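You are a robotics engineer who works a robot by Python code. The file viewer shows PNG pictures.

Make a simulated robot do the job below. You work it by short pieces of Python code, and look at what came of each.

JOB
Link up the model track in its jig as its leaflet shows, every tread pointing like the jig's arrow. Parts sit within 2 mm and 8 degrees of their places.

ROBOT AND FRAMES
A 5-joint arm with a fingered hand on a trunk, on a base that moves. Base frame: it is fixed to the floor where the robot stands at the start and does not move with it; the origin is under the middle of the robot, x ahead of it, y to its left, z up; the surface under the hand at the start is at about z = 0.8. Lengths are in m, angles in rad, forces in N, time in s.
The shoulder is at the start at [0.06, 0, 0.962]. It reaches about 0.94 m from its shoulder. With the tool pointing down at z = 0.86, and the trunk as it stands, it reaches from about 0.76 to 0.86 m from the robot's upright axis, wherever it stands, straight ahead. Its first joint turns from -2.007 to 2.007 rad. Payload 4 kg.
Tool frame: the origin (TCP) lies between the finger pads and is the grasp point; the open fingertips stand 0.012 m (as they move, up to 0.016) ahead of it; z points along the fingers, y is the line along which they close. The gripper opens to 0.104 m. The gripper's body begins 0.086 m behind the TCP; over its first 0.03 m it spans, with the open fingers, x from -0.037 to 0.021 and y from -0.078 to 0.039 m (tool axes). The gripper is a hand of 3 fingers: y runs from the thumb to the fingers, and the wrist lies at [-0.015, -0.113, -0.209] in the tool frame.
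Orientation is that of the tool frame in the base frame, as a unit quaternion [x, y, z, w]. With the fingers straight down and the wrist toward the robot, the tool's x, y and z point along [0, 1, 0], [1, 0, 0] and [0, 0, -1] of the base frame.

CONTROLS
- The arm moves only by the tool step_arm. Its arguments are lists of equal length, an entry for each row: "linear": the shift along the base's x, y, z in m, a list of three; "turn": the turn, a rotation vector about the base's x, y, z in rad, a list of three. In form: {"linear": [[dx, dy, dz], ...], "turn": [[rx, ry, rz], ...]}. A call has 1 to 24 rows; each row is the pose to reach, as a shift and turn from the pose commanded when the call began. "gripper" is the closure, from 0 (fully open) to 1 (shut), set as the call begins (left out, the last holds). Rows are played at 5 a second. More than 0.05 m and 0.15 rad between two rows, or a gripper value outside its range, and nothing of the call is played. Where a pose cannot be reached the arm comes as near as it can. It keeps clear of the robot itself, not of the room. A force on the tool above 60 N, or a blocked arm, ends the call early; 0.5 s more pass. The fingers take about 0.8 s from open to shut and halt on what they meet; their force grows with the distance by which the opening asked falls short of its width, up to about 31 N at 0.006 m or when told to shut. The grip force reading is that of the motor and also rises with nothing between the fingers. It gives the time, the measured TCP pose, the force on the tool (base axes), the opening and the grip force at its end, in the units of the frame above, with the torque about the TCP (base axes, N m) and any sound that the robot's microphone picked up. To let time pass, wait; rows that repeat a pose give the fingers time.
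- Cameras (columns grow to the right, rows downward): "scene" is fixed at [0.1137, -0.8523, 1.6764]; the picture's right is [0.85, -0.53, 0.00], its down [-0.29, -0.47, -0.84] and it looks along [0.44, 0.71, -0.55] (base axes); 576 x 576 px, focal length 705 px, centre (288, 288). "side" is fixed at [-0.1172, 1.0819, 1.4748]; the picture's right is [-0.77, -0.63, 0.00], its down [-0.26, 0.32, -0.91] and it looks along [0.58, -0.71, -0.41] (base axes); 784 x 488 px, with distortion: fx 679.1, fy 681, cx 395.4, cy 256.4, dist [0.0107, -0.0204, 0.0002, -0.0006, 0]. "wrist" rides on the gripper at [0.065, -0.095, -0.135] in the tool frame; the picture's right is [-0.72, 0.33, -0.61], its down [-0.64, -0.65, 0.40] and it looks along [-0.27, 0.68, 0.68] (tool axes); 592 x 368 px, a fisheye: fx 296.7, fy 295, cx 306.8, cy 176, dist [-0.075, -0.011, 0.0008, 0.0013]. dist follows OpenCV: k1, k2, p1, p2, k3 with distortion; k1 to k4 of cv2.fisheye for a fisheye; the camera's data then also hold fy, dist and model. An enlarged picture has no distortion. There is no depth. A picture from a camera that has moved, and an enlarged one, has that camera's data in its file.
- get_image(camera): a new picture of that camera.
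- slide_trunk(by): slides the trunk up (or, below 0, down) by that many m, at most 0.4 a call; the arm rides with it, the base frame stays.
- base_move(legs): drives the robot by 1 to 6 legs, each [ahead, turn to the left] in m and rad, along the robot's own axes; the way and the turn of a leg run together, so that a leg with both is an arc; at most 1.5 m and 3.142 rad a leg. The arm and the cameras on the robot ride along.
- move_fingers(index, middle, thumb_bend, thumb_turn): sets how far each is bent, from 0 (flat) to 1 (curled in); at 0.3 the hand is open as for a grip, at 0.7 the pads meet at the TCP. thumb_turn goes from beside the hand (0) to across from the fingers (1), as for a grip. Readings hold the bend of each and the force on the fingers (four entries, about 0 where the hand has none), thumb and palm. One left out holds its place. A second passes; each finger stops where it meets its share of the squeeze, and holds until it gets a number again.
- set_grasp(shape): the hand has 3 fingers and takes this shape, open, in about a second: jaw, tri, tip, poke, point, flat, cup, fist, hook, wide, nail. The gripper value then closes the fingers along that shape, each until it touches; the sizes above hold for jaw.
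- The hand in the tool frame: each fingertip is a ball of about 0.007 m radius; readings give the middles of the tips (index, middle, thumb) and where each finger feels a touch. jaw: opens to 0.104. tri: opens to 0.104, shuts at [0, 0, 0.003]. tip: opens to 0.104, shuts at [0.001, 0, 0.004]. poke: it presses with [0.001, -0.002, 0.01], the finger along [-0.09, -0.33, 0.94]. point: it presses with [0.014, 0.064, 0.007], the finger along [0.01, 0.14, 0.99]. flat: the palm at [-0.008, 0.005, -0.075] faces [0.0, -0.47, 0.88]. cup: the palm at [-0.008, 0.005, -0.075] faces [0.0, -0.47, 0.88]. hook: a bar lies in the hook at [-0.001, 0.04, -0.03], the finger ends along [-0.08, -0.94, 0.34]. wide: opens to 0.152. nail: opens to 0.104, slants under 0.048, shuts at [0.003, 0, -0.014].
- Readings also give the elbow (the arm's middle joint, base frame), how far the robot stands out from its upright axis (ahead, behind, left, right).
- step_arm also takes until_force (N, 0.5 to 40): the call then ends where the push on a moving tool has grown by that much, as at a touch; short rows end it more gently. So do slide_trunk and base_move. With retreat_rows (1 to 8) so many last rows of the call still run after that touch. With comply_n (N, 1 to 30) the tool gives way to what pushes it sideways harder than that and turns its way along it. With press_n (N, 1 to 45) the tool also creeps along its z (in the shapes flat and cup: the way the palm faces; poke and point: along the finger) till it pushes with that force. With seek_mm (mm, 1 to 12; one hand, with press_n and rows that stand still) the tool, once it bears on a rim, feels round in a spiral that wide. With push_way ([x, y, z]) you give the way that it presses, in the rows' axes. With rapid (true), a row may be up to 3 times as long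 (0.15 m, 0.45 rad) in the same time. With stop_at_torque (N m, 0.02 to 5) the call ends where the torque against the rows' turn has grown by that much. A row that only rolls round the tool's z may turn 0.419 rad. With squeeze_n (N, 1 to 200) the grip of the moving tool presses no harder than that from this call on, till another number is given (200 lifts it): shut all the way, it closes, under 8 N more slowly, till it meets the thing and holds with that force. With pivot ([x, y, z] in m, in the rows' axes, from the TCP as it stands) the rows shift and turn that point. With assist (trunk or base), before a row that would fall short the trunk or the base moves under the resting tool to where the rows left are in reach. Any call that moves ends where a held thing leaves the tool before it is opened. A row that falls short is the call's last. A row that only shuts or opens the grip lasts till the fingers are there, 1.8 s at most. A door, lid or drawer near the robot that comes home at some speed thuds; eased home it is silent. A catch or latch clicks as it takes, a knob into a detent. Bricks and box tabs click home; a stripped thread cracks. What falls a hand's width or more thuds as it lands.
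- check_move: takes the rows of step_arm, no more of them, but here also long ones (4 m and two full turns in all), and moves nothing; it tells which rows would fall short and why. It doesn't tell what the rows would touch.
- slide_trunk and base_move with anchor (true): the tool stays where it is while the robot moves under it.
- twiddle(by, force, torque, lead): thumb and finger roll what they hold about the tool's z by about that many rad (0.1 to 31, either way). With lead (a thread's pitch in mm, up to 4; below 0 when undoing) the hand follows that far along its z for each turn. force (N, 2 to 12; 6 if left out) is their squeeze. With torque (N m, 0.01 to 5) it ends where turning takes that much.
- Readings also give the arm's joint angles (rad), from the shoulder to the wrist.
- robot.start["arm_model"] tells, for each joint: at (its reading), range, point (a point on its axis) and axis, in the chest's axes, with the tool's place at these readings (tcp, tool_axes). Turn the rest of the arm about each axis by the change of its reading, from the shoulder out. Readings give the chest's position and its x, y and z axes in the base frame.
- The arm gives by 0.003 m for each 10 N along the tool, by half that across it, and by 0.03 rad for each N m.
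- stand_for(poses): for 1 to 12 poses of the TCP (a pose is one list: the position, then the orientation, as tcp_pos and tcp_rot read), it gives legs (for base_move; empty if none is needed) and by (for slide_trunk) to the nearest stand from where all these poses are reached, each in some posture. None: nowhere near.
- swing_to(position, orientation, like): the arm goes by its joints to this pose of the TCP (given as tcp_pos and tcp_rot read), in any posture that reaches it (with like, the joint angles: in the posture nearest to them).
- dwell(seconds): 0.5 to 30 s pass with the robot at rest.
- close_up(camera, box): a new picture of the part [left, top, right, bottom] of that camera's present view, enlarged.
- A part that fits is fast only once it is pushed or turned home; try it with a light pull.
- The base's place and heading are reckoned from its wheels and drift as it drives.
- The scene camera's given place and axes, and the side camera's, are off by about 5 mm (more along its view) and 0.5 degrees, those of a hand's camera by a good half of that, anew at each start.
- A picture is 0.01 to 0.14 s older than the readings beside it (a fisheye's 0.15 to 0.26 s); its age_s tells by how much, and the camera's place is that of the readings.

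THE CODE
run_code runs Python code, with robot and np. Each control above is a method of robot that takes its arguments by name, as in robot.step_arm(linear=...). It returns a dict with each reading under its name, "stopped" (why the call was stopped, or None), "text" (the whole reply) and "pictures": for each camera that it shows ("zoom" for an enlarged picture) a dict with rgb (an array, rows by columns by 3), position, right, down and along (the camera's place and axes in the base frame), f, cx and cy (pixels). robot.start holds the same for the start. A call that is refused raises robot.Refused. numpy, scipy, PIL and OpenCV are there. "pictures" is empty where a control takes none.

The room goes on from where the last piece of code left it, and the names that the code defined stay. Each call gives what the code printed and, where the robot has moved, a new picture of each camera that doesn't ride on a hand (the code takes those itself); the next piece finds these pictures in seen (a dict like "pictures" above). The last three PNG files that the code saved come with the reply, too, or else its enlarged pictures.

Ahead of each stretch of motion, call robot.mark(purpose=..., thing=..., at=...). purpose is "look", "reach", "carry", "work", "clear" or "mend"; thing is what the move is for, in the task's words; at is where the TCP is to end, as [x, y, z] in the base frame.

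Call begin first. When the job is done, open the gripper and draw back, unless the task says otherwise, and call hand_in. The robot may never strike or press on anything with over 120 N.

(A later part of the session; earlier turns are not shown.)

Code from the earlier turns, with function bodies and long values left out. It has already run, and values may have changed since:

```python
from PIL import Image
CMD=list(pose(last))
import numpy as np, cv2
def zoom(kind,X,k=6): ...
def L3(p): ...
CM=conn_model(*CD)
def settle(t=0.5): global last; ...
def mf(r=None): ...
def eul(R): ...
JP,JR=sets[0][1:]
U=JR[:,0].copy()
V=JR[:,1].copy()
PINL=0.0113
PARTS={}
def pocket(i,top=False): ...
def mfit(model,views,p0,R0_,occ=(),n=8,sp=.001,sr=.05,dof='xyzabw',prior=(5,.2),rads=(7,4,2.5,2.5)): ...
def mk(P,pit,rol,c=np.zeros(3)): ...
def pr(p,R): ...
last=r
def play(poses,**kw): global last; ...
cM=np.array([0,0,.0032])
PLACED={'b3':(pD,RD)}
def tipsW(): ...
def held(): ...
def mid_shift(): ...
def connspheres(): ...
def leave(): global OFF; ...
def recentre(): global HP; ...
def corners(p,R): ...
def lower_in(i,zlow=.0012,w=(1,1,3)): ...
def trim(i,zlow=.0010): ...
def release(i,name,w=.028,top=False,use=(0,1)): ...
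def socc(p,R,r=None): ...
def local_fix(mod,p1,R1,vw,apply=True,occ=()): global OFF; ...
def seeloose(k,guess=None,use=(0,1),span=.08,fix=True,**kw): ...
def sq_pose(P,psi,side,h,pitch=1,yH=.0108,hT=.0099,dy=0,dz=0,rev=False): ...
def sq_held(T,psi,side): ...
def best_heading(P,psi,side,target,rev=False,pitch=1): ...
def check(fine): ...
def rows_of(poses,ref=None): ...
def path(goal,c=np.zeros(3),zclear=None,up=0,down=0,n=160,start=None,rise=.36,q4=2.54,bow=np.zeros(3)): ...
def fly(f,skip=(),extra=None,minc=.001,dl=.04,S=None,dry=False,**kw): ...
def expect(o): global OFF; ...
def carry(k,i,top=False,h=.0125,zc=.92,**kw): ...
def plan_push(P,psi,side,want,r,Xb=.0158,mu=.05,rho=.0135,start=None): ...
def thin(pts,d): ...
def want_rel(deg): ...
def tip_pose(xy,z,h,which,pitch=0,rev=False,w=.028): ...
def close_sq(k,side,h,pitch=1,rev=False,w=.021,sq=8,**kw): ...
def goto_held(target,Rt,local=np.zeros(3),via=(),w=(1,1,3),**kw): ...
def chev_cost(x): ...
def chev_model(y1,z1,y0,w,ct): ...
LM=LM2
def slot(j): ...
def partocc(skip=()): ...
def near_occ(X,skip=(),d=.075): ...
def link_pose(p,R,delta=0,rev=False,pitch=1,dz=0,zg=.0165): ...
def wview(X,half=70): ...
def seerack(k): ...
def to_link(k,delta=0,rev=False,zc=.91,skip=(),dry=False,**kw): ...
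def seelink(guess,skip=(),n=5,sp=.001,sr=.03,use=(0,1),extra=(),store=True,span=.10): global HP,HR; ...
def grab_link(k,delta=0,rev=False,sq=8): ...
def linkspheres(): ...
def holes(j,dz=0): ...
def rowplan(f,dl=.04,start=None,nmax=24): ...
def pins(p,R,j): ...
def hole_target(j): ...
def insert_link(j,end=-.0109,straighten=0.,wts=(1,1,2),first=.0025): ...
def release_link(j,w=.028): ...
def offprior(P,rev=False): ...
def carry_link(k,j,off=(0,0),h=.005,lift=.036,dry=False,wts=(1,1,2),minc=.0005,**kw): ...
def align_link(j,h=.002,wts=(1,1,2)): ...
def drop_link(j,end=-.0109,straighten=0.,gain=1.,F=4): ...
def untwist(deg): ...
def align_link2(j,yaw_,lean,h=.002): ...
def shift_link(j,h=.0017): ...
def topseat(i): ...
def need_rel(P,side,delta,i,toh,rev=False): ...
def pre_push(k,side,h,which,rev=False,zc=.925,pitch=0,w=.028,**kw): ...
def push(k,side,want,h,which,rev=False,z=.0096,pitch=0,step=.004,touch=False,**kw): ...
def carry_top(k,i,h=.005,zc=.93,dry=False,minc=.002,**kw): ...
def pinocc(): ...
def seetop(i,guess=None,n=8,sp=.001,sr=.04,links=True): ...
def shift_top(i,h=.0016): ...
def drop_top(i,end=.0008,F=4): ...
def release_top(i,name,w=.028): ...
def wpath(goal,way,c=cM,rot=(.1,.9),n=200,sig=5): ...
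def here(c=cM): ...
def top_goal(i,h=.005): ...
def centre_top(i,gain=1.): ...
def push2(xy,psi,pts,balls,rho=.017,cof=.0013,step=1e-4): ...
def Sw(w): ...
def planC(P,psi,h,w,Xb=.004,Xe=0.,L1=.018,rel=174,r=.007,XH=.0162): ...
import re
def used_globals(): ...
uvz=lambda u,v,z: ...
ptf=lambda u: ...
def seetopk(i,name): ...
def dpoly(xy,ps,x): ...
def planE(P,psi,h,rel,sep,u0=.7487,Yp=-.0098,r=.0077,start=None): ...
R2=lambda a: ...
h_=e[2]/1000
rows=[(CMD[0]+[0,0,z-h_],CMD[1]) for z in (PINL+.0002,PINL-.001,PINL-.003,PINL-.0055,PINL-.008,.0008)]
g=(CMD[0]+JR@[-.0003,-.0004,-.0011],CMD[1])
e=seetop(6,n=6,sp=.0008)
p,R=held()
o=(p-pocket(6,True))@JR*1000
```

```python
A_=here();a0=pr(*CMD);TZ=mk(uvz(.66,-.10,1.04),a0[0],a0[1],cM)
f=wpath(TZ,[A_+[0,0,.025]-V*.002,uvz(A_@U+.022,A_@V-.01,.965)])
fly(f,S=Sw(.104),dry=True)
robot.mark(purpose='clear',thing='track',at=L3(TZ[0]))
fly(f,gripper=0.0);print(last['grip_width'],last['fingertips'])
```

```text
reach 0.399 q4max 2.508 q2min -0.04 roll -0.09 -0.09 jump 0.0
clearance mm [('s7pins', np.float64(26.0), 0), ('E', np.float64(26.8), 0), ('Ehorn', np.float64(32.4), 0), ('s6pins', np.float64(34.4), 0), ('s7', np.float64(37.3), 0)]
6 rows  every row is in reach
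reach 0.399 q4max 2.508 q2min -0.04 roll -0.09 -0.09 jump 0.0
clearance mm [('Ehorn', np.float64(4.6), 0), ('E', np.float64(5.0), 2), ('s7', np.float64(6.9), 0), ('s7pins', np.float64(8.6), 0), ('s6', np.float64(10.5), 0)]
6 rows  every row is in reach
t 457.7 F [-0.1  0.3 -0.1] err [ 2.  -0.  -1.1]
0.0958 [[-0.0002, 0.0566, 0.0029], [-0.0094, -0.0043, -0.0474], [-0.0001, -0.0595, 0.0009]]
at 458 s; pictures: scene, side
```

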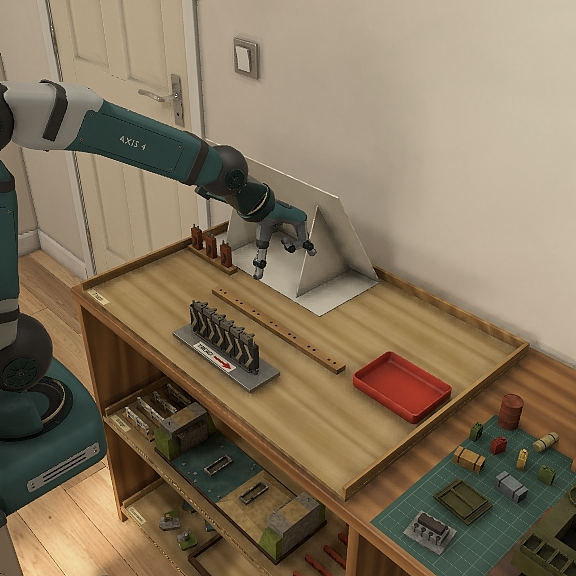

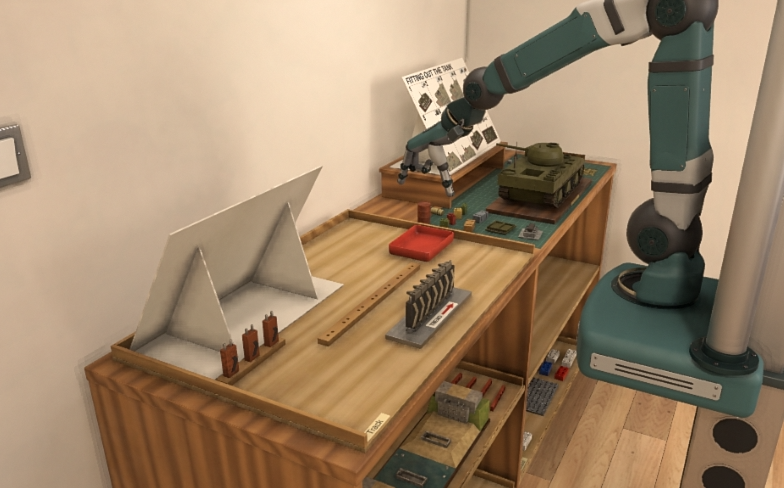

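```python
for i,n_ in ((1,'H'),(2,'K'),(3,'F'),(4,'C'),(5,'B'),(6,'E')): seetopk(i,n_)
for j in range(1,8):
    k='s%d'%j;p0,R0_=PLACED[k];p1,R1,info=mfit(LM,[zoom('scene',p0),zoom('side',p0)],p0,R0_,occ=near_occ(p0,[k]),n=5,sp=.0004,sr=.015,rads=(5,3,2.5));print(k,info,((p1-slot(j))@JR*1000).round(2),eul(JR.T@R1))
    if info[0]>.5: PLACED[k]=(p1,R1);PARTS[k]=('link',p1,R1)
print([k for k in PARTS])
for i in range(1,7):
    p0,R0_=PLACED['b%d'%i];nm=[k for k,v in PARTS.items() if np.linalg.norm(v[1]-p0)<.004]
    p1,R1,info=mfit(CM,[zoom('scene',p0),zoom('side',p0)],p0,R0_,occ=near_occ(p0,nm),n=3,sp=.0003,sr=.01,rads=(4,2.5),dof='xyw')
    print('b%d'%i,nm,'placed',((p0-pocket(i,False))@JR*1000).round(2),eul(JR.T@R0_),'now',info,((p1-pocket(i,False))@JR*1000).round(2),eul(JR.T@R1))
a=robot.close_up(camera='scene',box=[165,280,290,405])['pictures']['zoom']['rgb'];Image.fromarray(np.uint8(a)).resize((1000,1000),Image.LANCZOS).save('f_scene.png')
a=robot.close_up(camera='side',box=[350,252,510,352])['pictures']['zoom']['rgb'];Image.fromarray(np.uint8(a)).resize((1400,871),Image.LANCZOS).save('f_side.png')
a=robot.get_image(camera='wrist')['pictures']['wrist']['rgb'];Image.fromarray(np.uint8(a)).resize((1184,736),Image.LANCZOS).save('f_wrist.png')
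```

```text
t1 H (np.float64(0.71), [(264, 0.09), (275, 0.07)]) [ 0.73 -0.92  0.58] [-1.  -0.3  0.1]
t2 K (np.float64(0.77), [(236, 0.09), (226, 0.06)]) [ 1.06 -0.48  0.46] [ 0.5 -0.2 -0.3]
t3 F (np.float64(0.72), [(235, 0.1), (218, 0.09)]) [ 0.32 -0.15  0.5 ] [-3.3 -0.4 -0.2]
t4 C (np.float64(0.76), [(235, 0.09), (217, 0.08)]) [0.11 0.28 0.45] [ 4.9 -0.3 -0.2]
t5 B (np.float64(0.75), [(237, 0.08), (217, 0.07)]) [0.7  0.08 0.46] [ 0.6 -0.3 -0.2]
t6 E (np.float64(0.69), [(280, 0.12), (231, 0.09)]) [0.6  0.4  0.62] [-2.3 -0.3 -0.5]
s1 (np.float64(0.61), [(354, 0.05), (416, 0.12)]) [ 0.43 -0.77  0.23] [0.4 0.1 0.5]
s2 (np.float64(0.62), [(327, 0.05), (304, 0.13)]) [ 0.77 -0.42  0.07] [ 1.2  0.1 -0. ]
s3 (np.float64(0.64), [(321, 0.05), (293, 0.11)]) [ 0.86 -0.05  0.16] [-1.3  0.1 -0.2]
s4 (np.float64(0.6), [(318, 0.04), (303, 0.15)]) [-0.05  0.32  0.11] [-0.4  0.1 -0.1]
s5 (np.float64(0.64), [(320, 0.04), (315, 0.11)]) [0.33 0.46 0.22] [ 1.   0.2 -0.1]
s6 (np.float64(0.65), [(347, 0.06), (321, 0.11)]) [0.47 0.25 0.23] [ 0.6  0.2 -0.3]
s7 (np.float64(0.64), [(475, 0.06), (348, 0.14)]) [0.34 0.55 0.28] [ 1.7 -0.  -0.6]
['D', 'L', 'J', 'A', 'I', 'G', 's3', 's2', 's1', 's5', 's4', 's6', 's7', 'K', 'H', 'F', 'C', 'B', 'E']
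b1 ['J'] placed [0.3  0.15 0.  ] [-0.5  0.   0. ] now (np.float64(0.4), [(62, 0.15), (47, 0.08)]) [ 0.38 -0.2   0.  ] [-0.3  0.   0. ]
b2 ['L'] placed [ 0.75 -0.5   0.  ] [-0.6  0.   0. ] now (np.float64(0.41), [(53, 0.33), (56, 0.11)]) [ 0.69 -0.34  0.  ] [-0.1  0.   0. ]
b3 ['D'] placed [ 0.17 -0.39  0.02] [-0.7 -0.1 -0.1] now (np.float64(0.55), [(60, 0.12), (60, 0.13)]) [0.37 0.07 0.02] [-0.9 -0.1 -0.1]
b4 ['A'] placed [0.3  0.06 0.05] [ 0.1 -0.1  0.2] now (np.float64(0.45), [(45, 0.11), (62, 0.16)]) [0.35 0.3  0.05] [-0.4 -0.1  0.2]
b5 ['G'] placed [ 0.17 -0.2   0.09] [-0.3 -0.3 -0.2] now (np.float64(0.6), [(40, 0.07), (62, 0.05)]) [0.29 0.18 0.09] [-0.4 -0.3 -0.2]
b6 ['I'] placed [0.27 0.01 0.13] [ 0. -0. -0.] now (np.float64(0.58), [(55, 0.08), (56, 0.05)]) [0.42 0.36 0.13] [-0.4 -0.  -0. ]
at 499 s; pictures: f_scene.png, f_side.png, f_wrist.png
```

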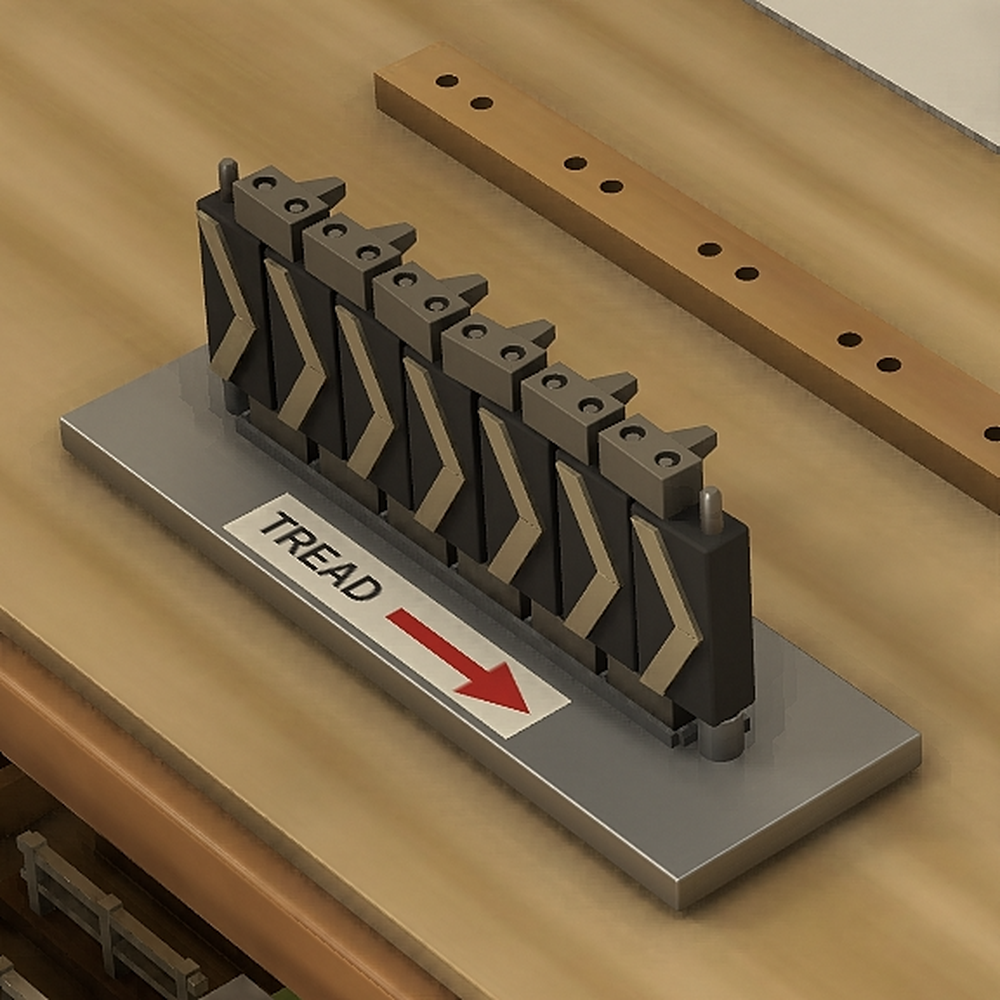

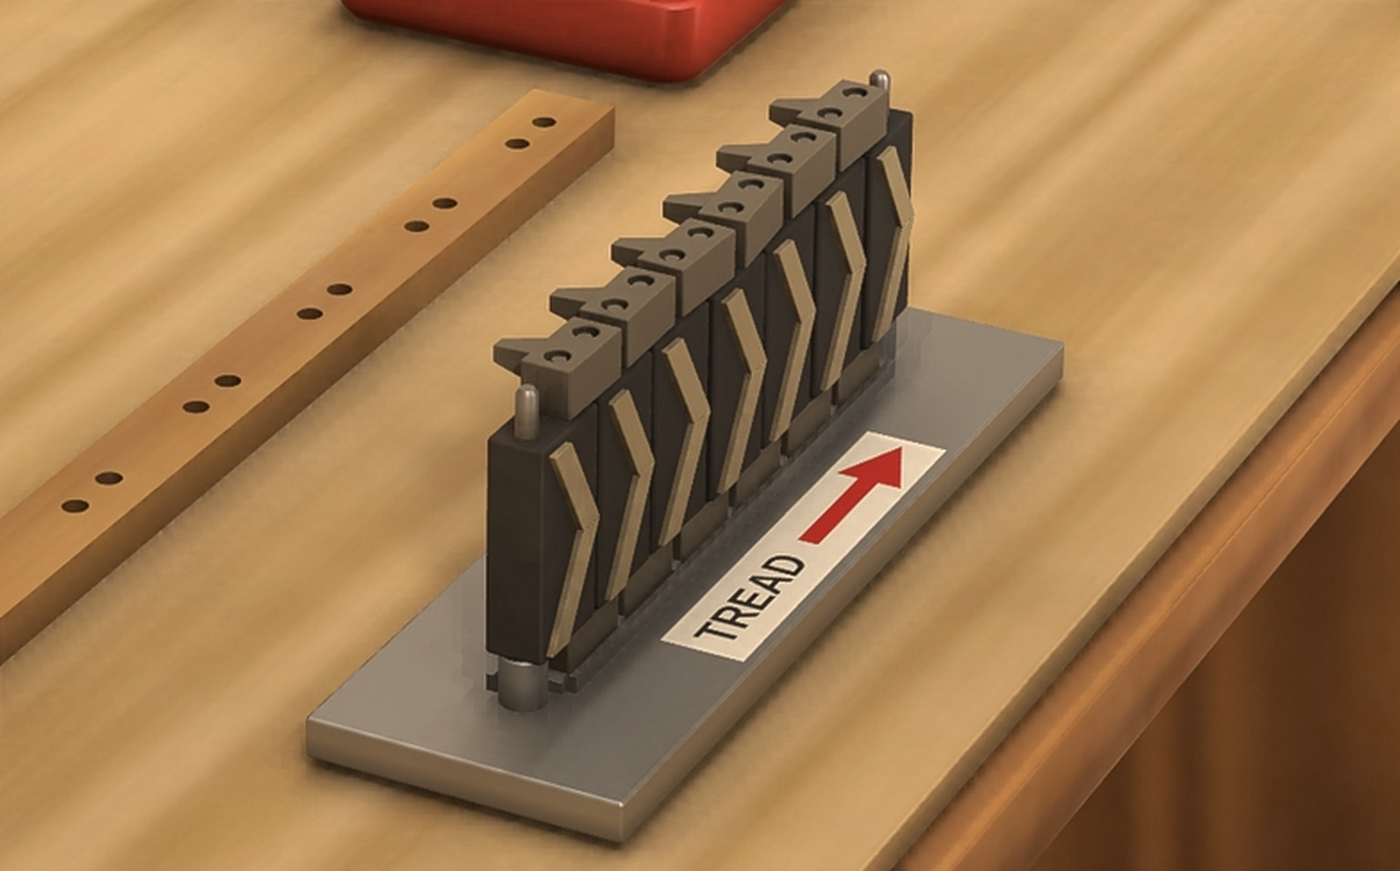

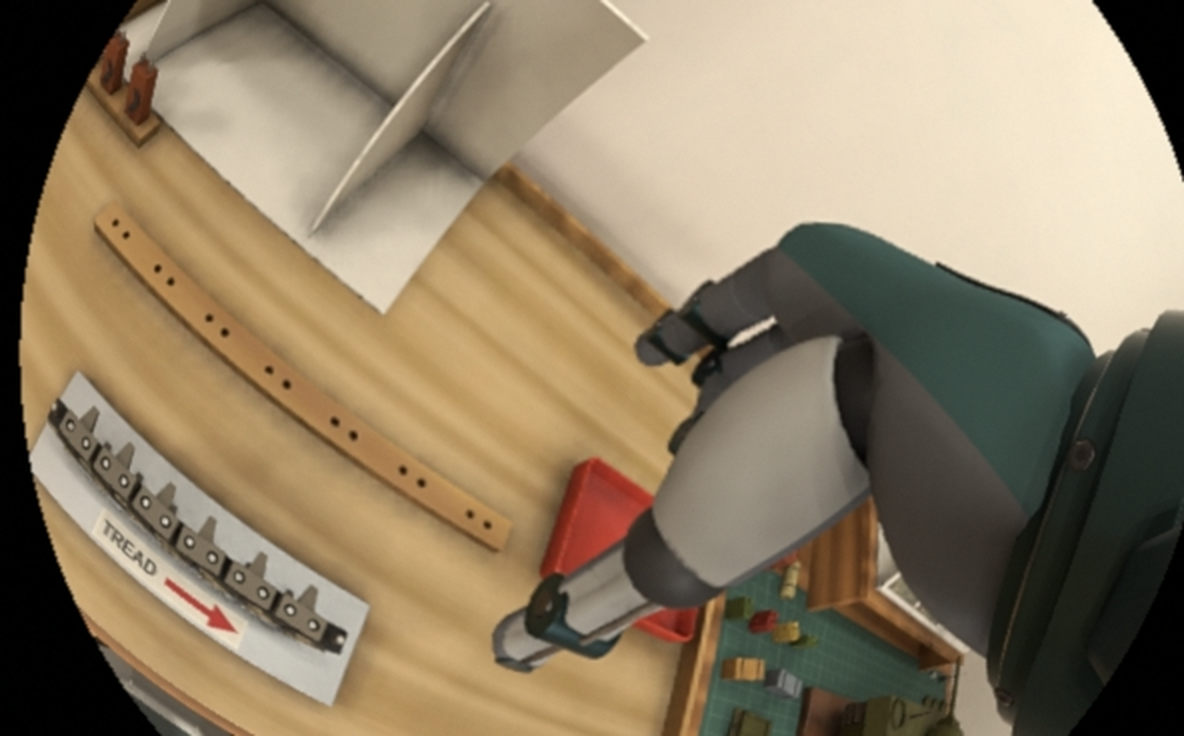

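```python
import os,glob
fs=[f_ for f_ in glob.glob('*.png')+glob.glob('/tmp/*.png') if 'zoom' not in f_ and not re.match(r'^\d+_',os.path.basename(f_))];print(os.getcwd(),fs[:60])
rowsI=[]
for cam in ('scene','side'):
    a=np.float32(robot.start['pictures'][cam]['rgb']);b=np.float32(robot.get_image(camera=cam)['pictures'][cam]['rgb']);b=b*a.mean((0,1))/b.mean((0,1))
    d_=np.clip(np.abs(cv2.GaussianBlur(a-b,(0,0),1)).max(2)*4,0,255);im=np.concatenate([a,np.clip(b,0,255),np.dstack([d_]*3)],1)
    rowsI.append(cv2.resize(np.uint8(im),(1728,int(im.shape[0]*1728/im.shape[1])),interpolation=cv2.INTER_AREA))
Image.fromarray(np.concatenate(rowsI,0)).save('cmp.png')
```

```text
/workdir/runs/start0 ['f_wrist.png', 'a.png', 'c.png', 'f_scene.png', 'f_side.png', 'b.png', '/tmp/page.png', '/tmp/o.png']
at 501 s; pictures: cmp.png
```

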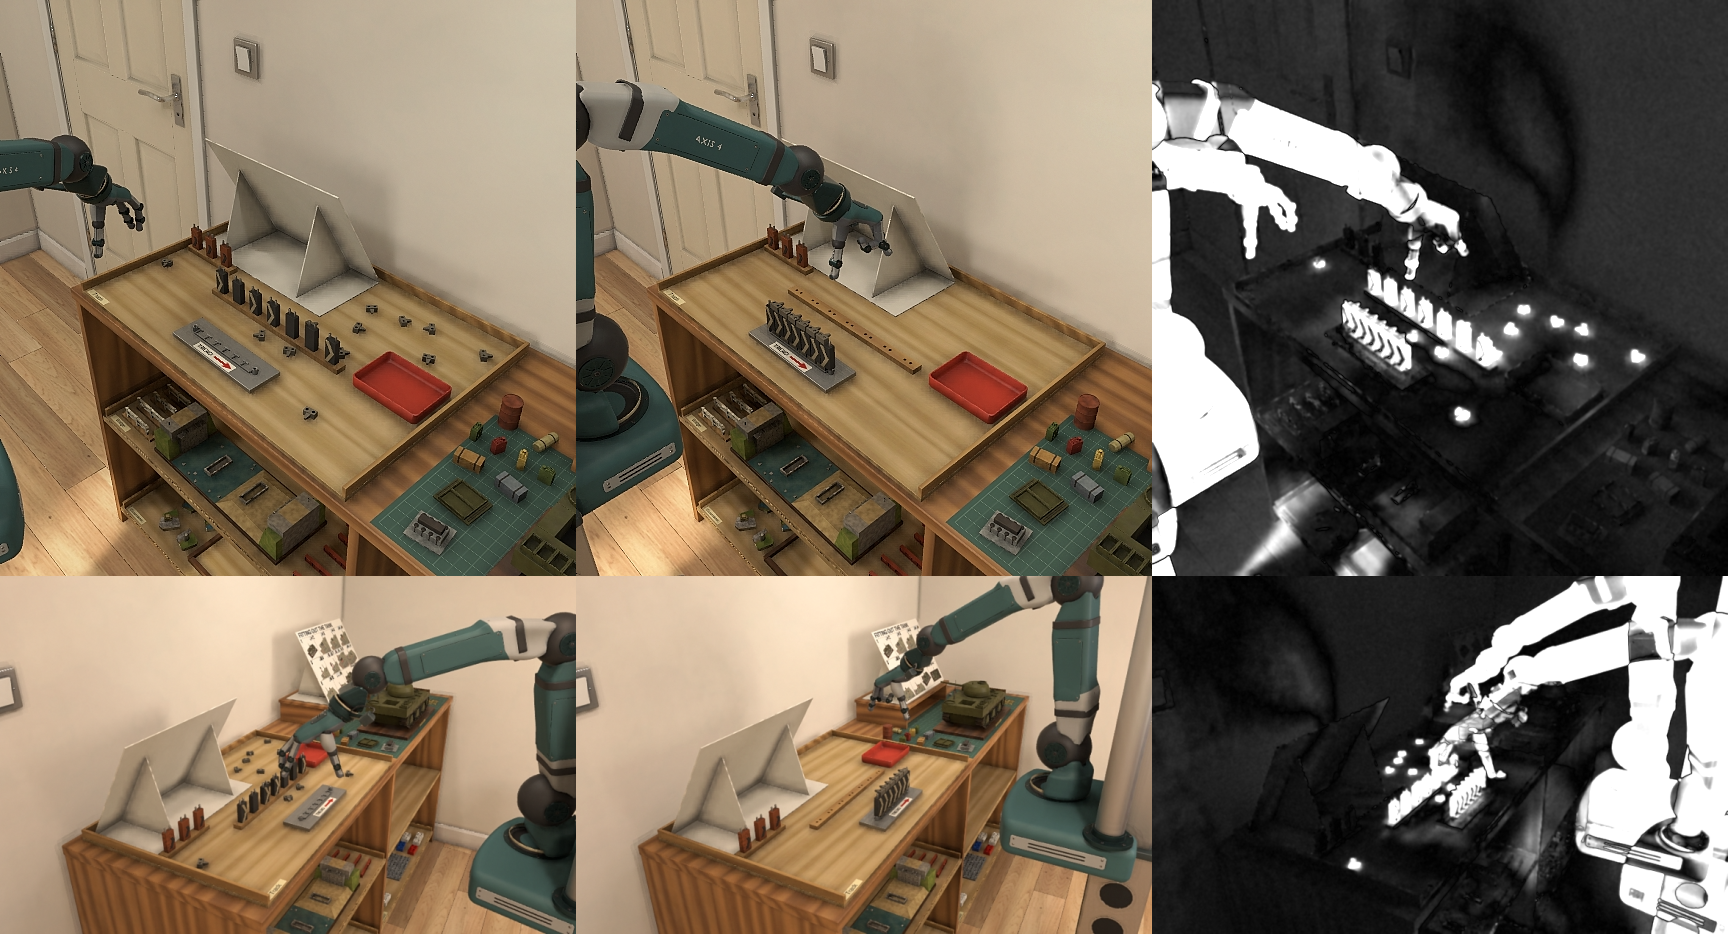

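```python
im=Image.open('/tmp/page.png');print(im.size);im.convert('RGB').save('leaflet.png')
```

```text
(2508, 1776)
at 501 s; pictures: none, as the robot has not moved
```

View /workdir/runs/start0/leaflet.png

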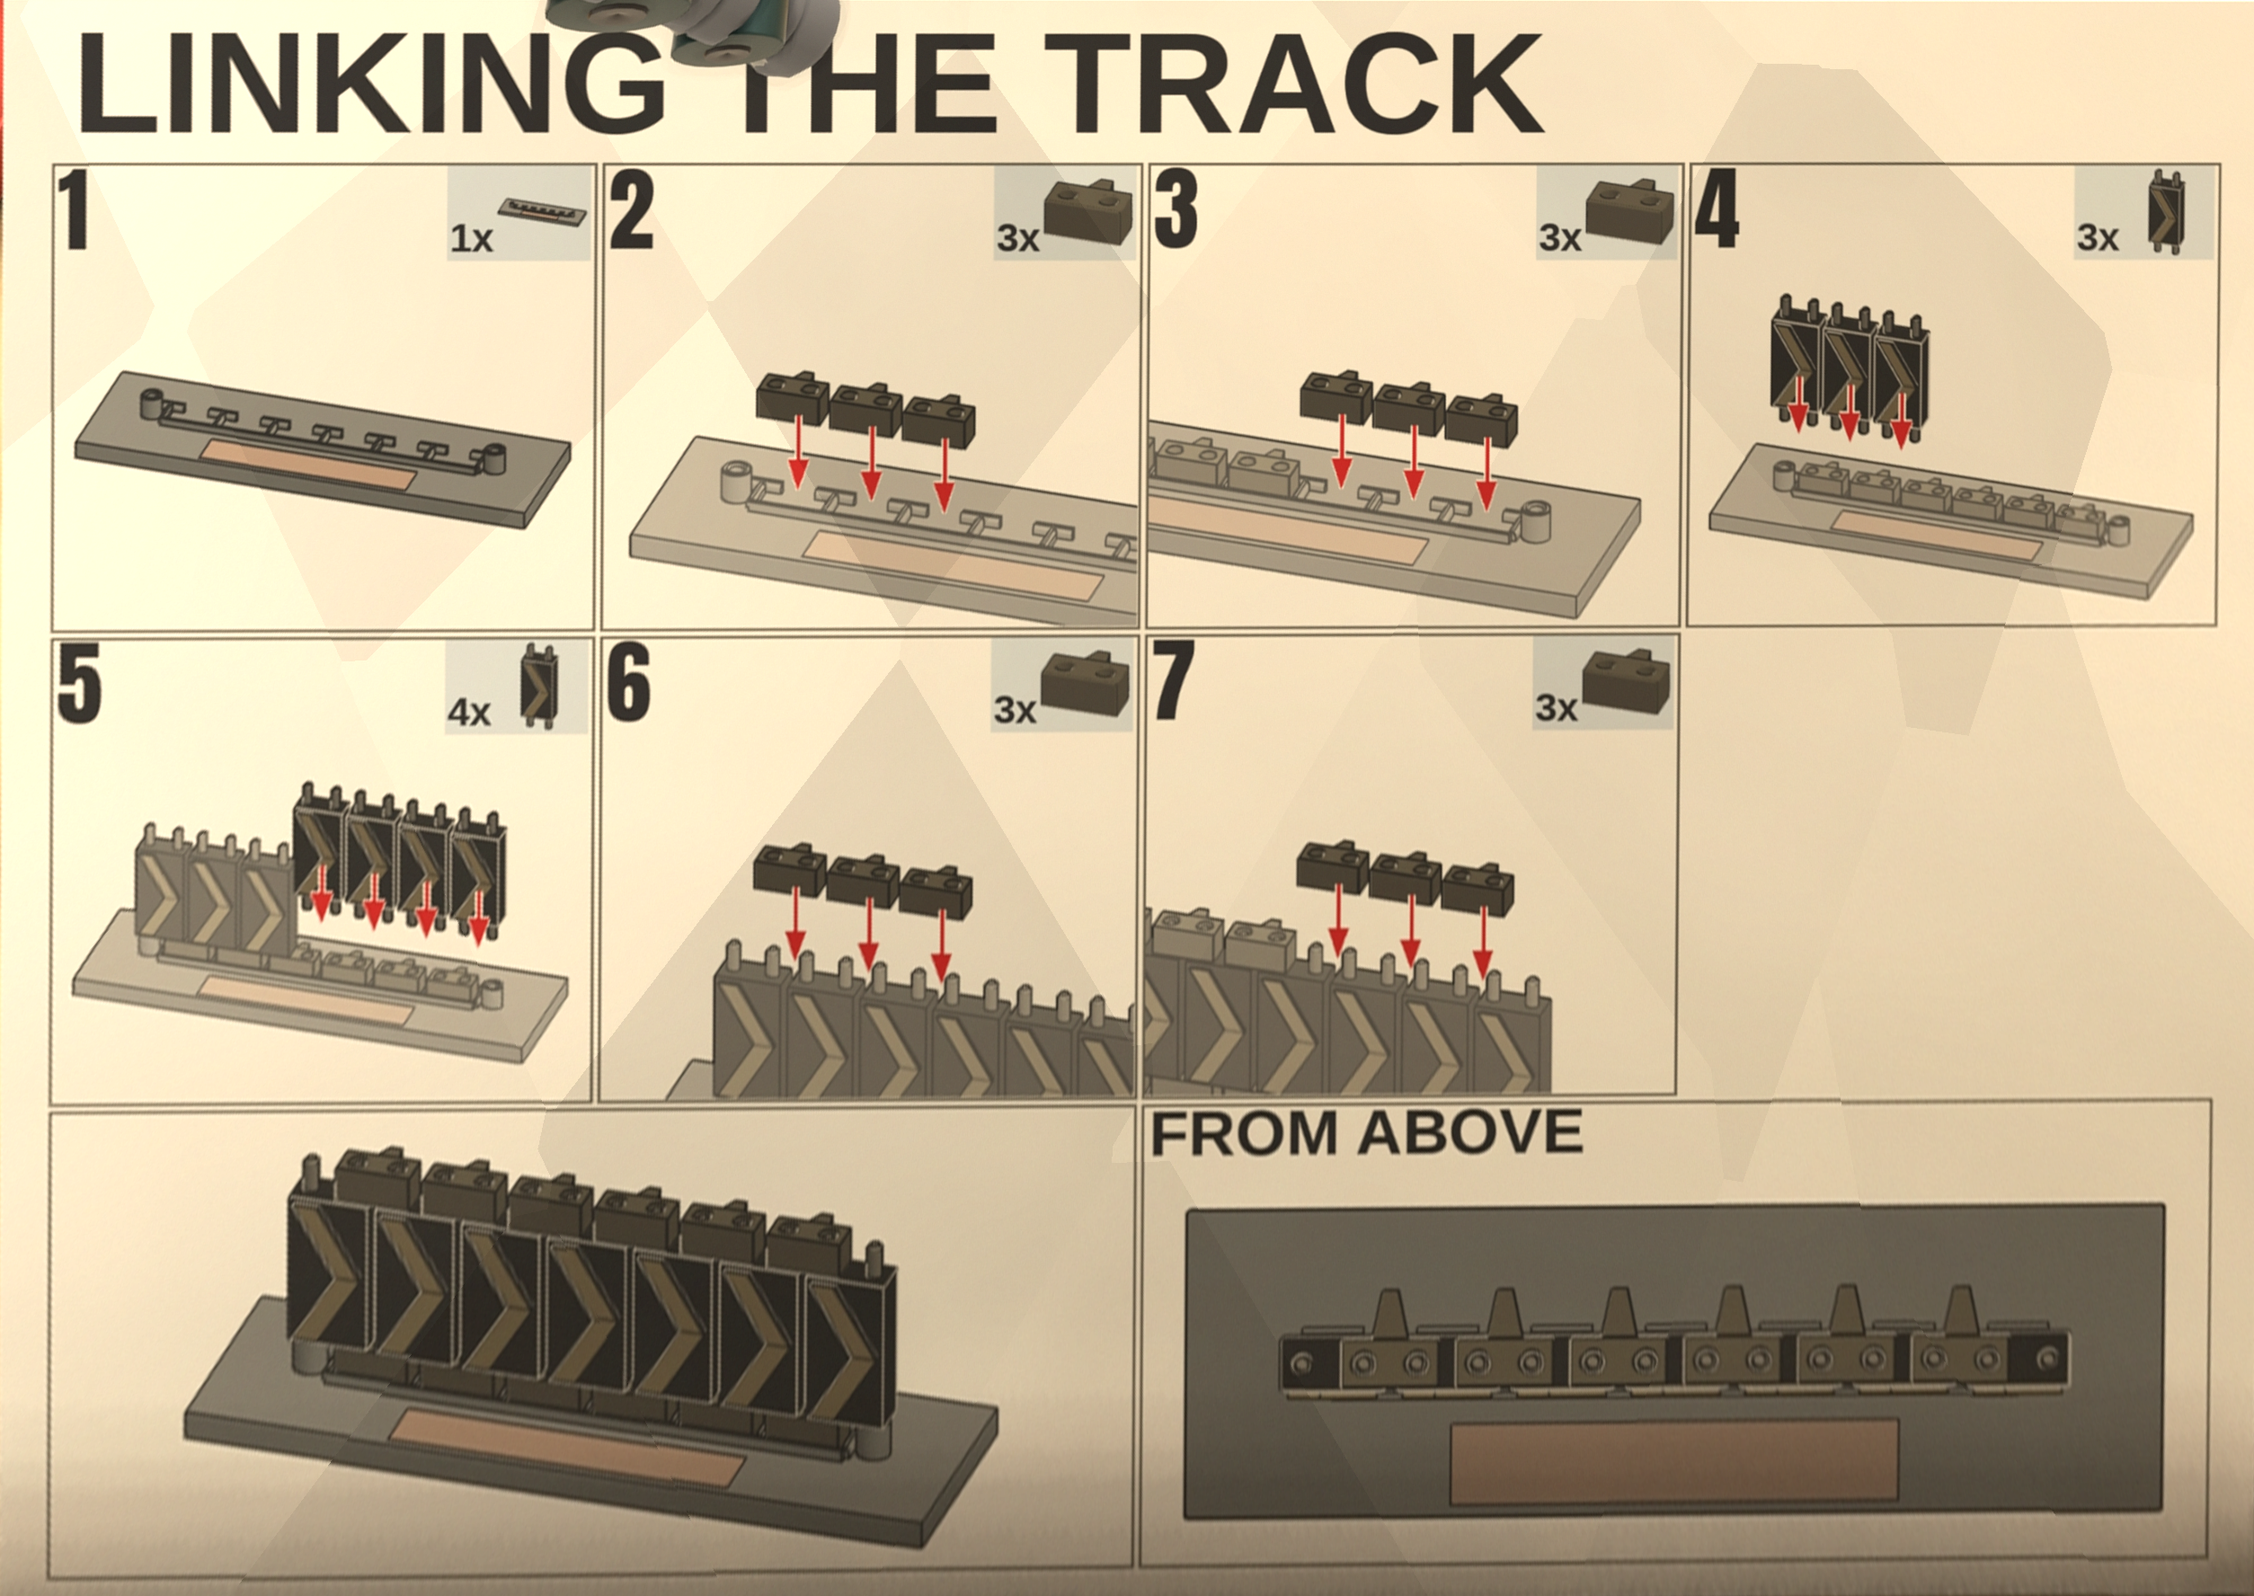

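Request:
hand_in()

```text
Handed in.
```

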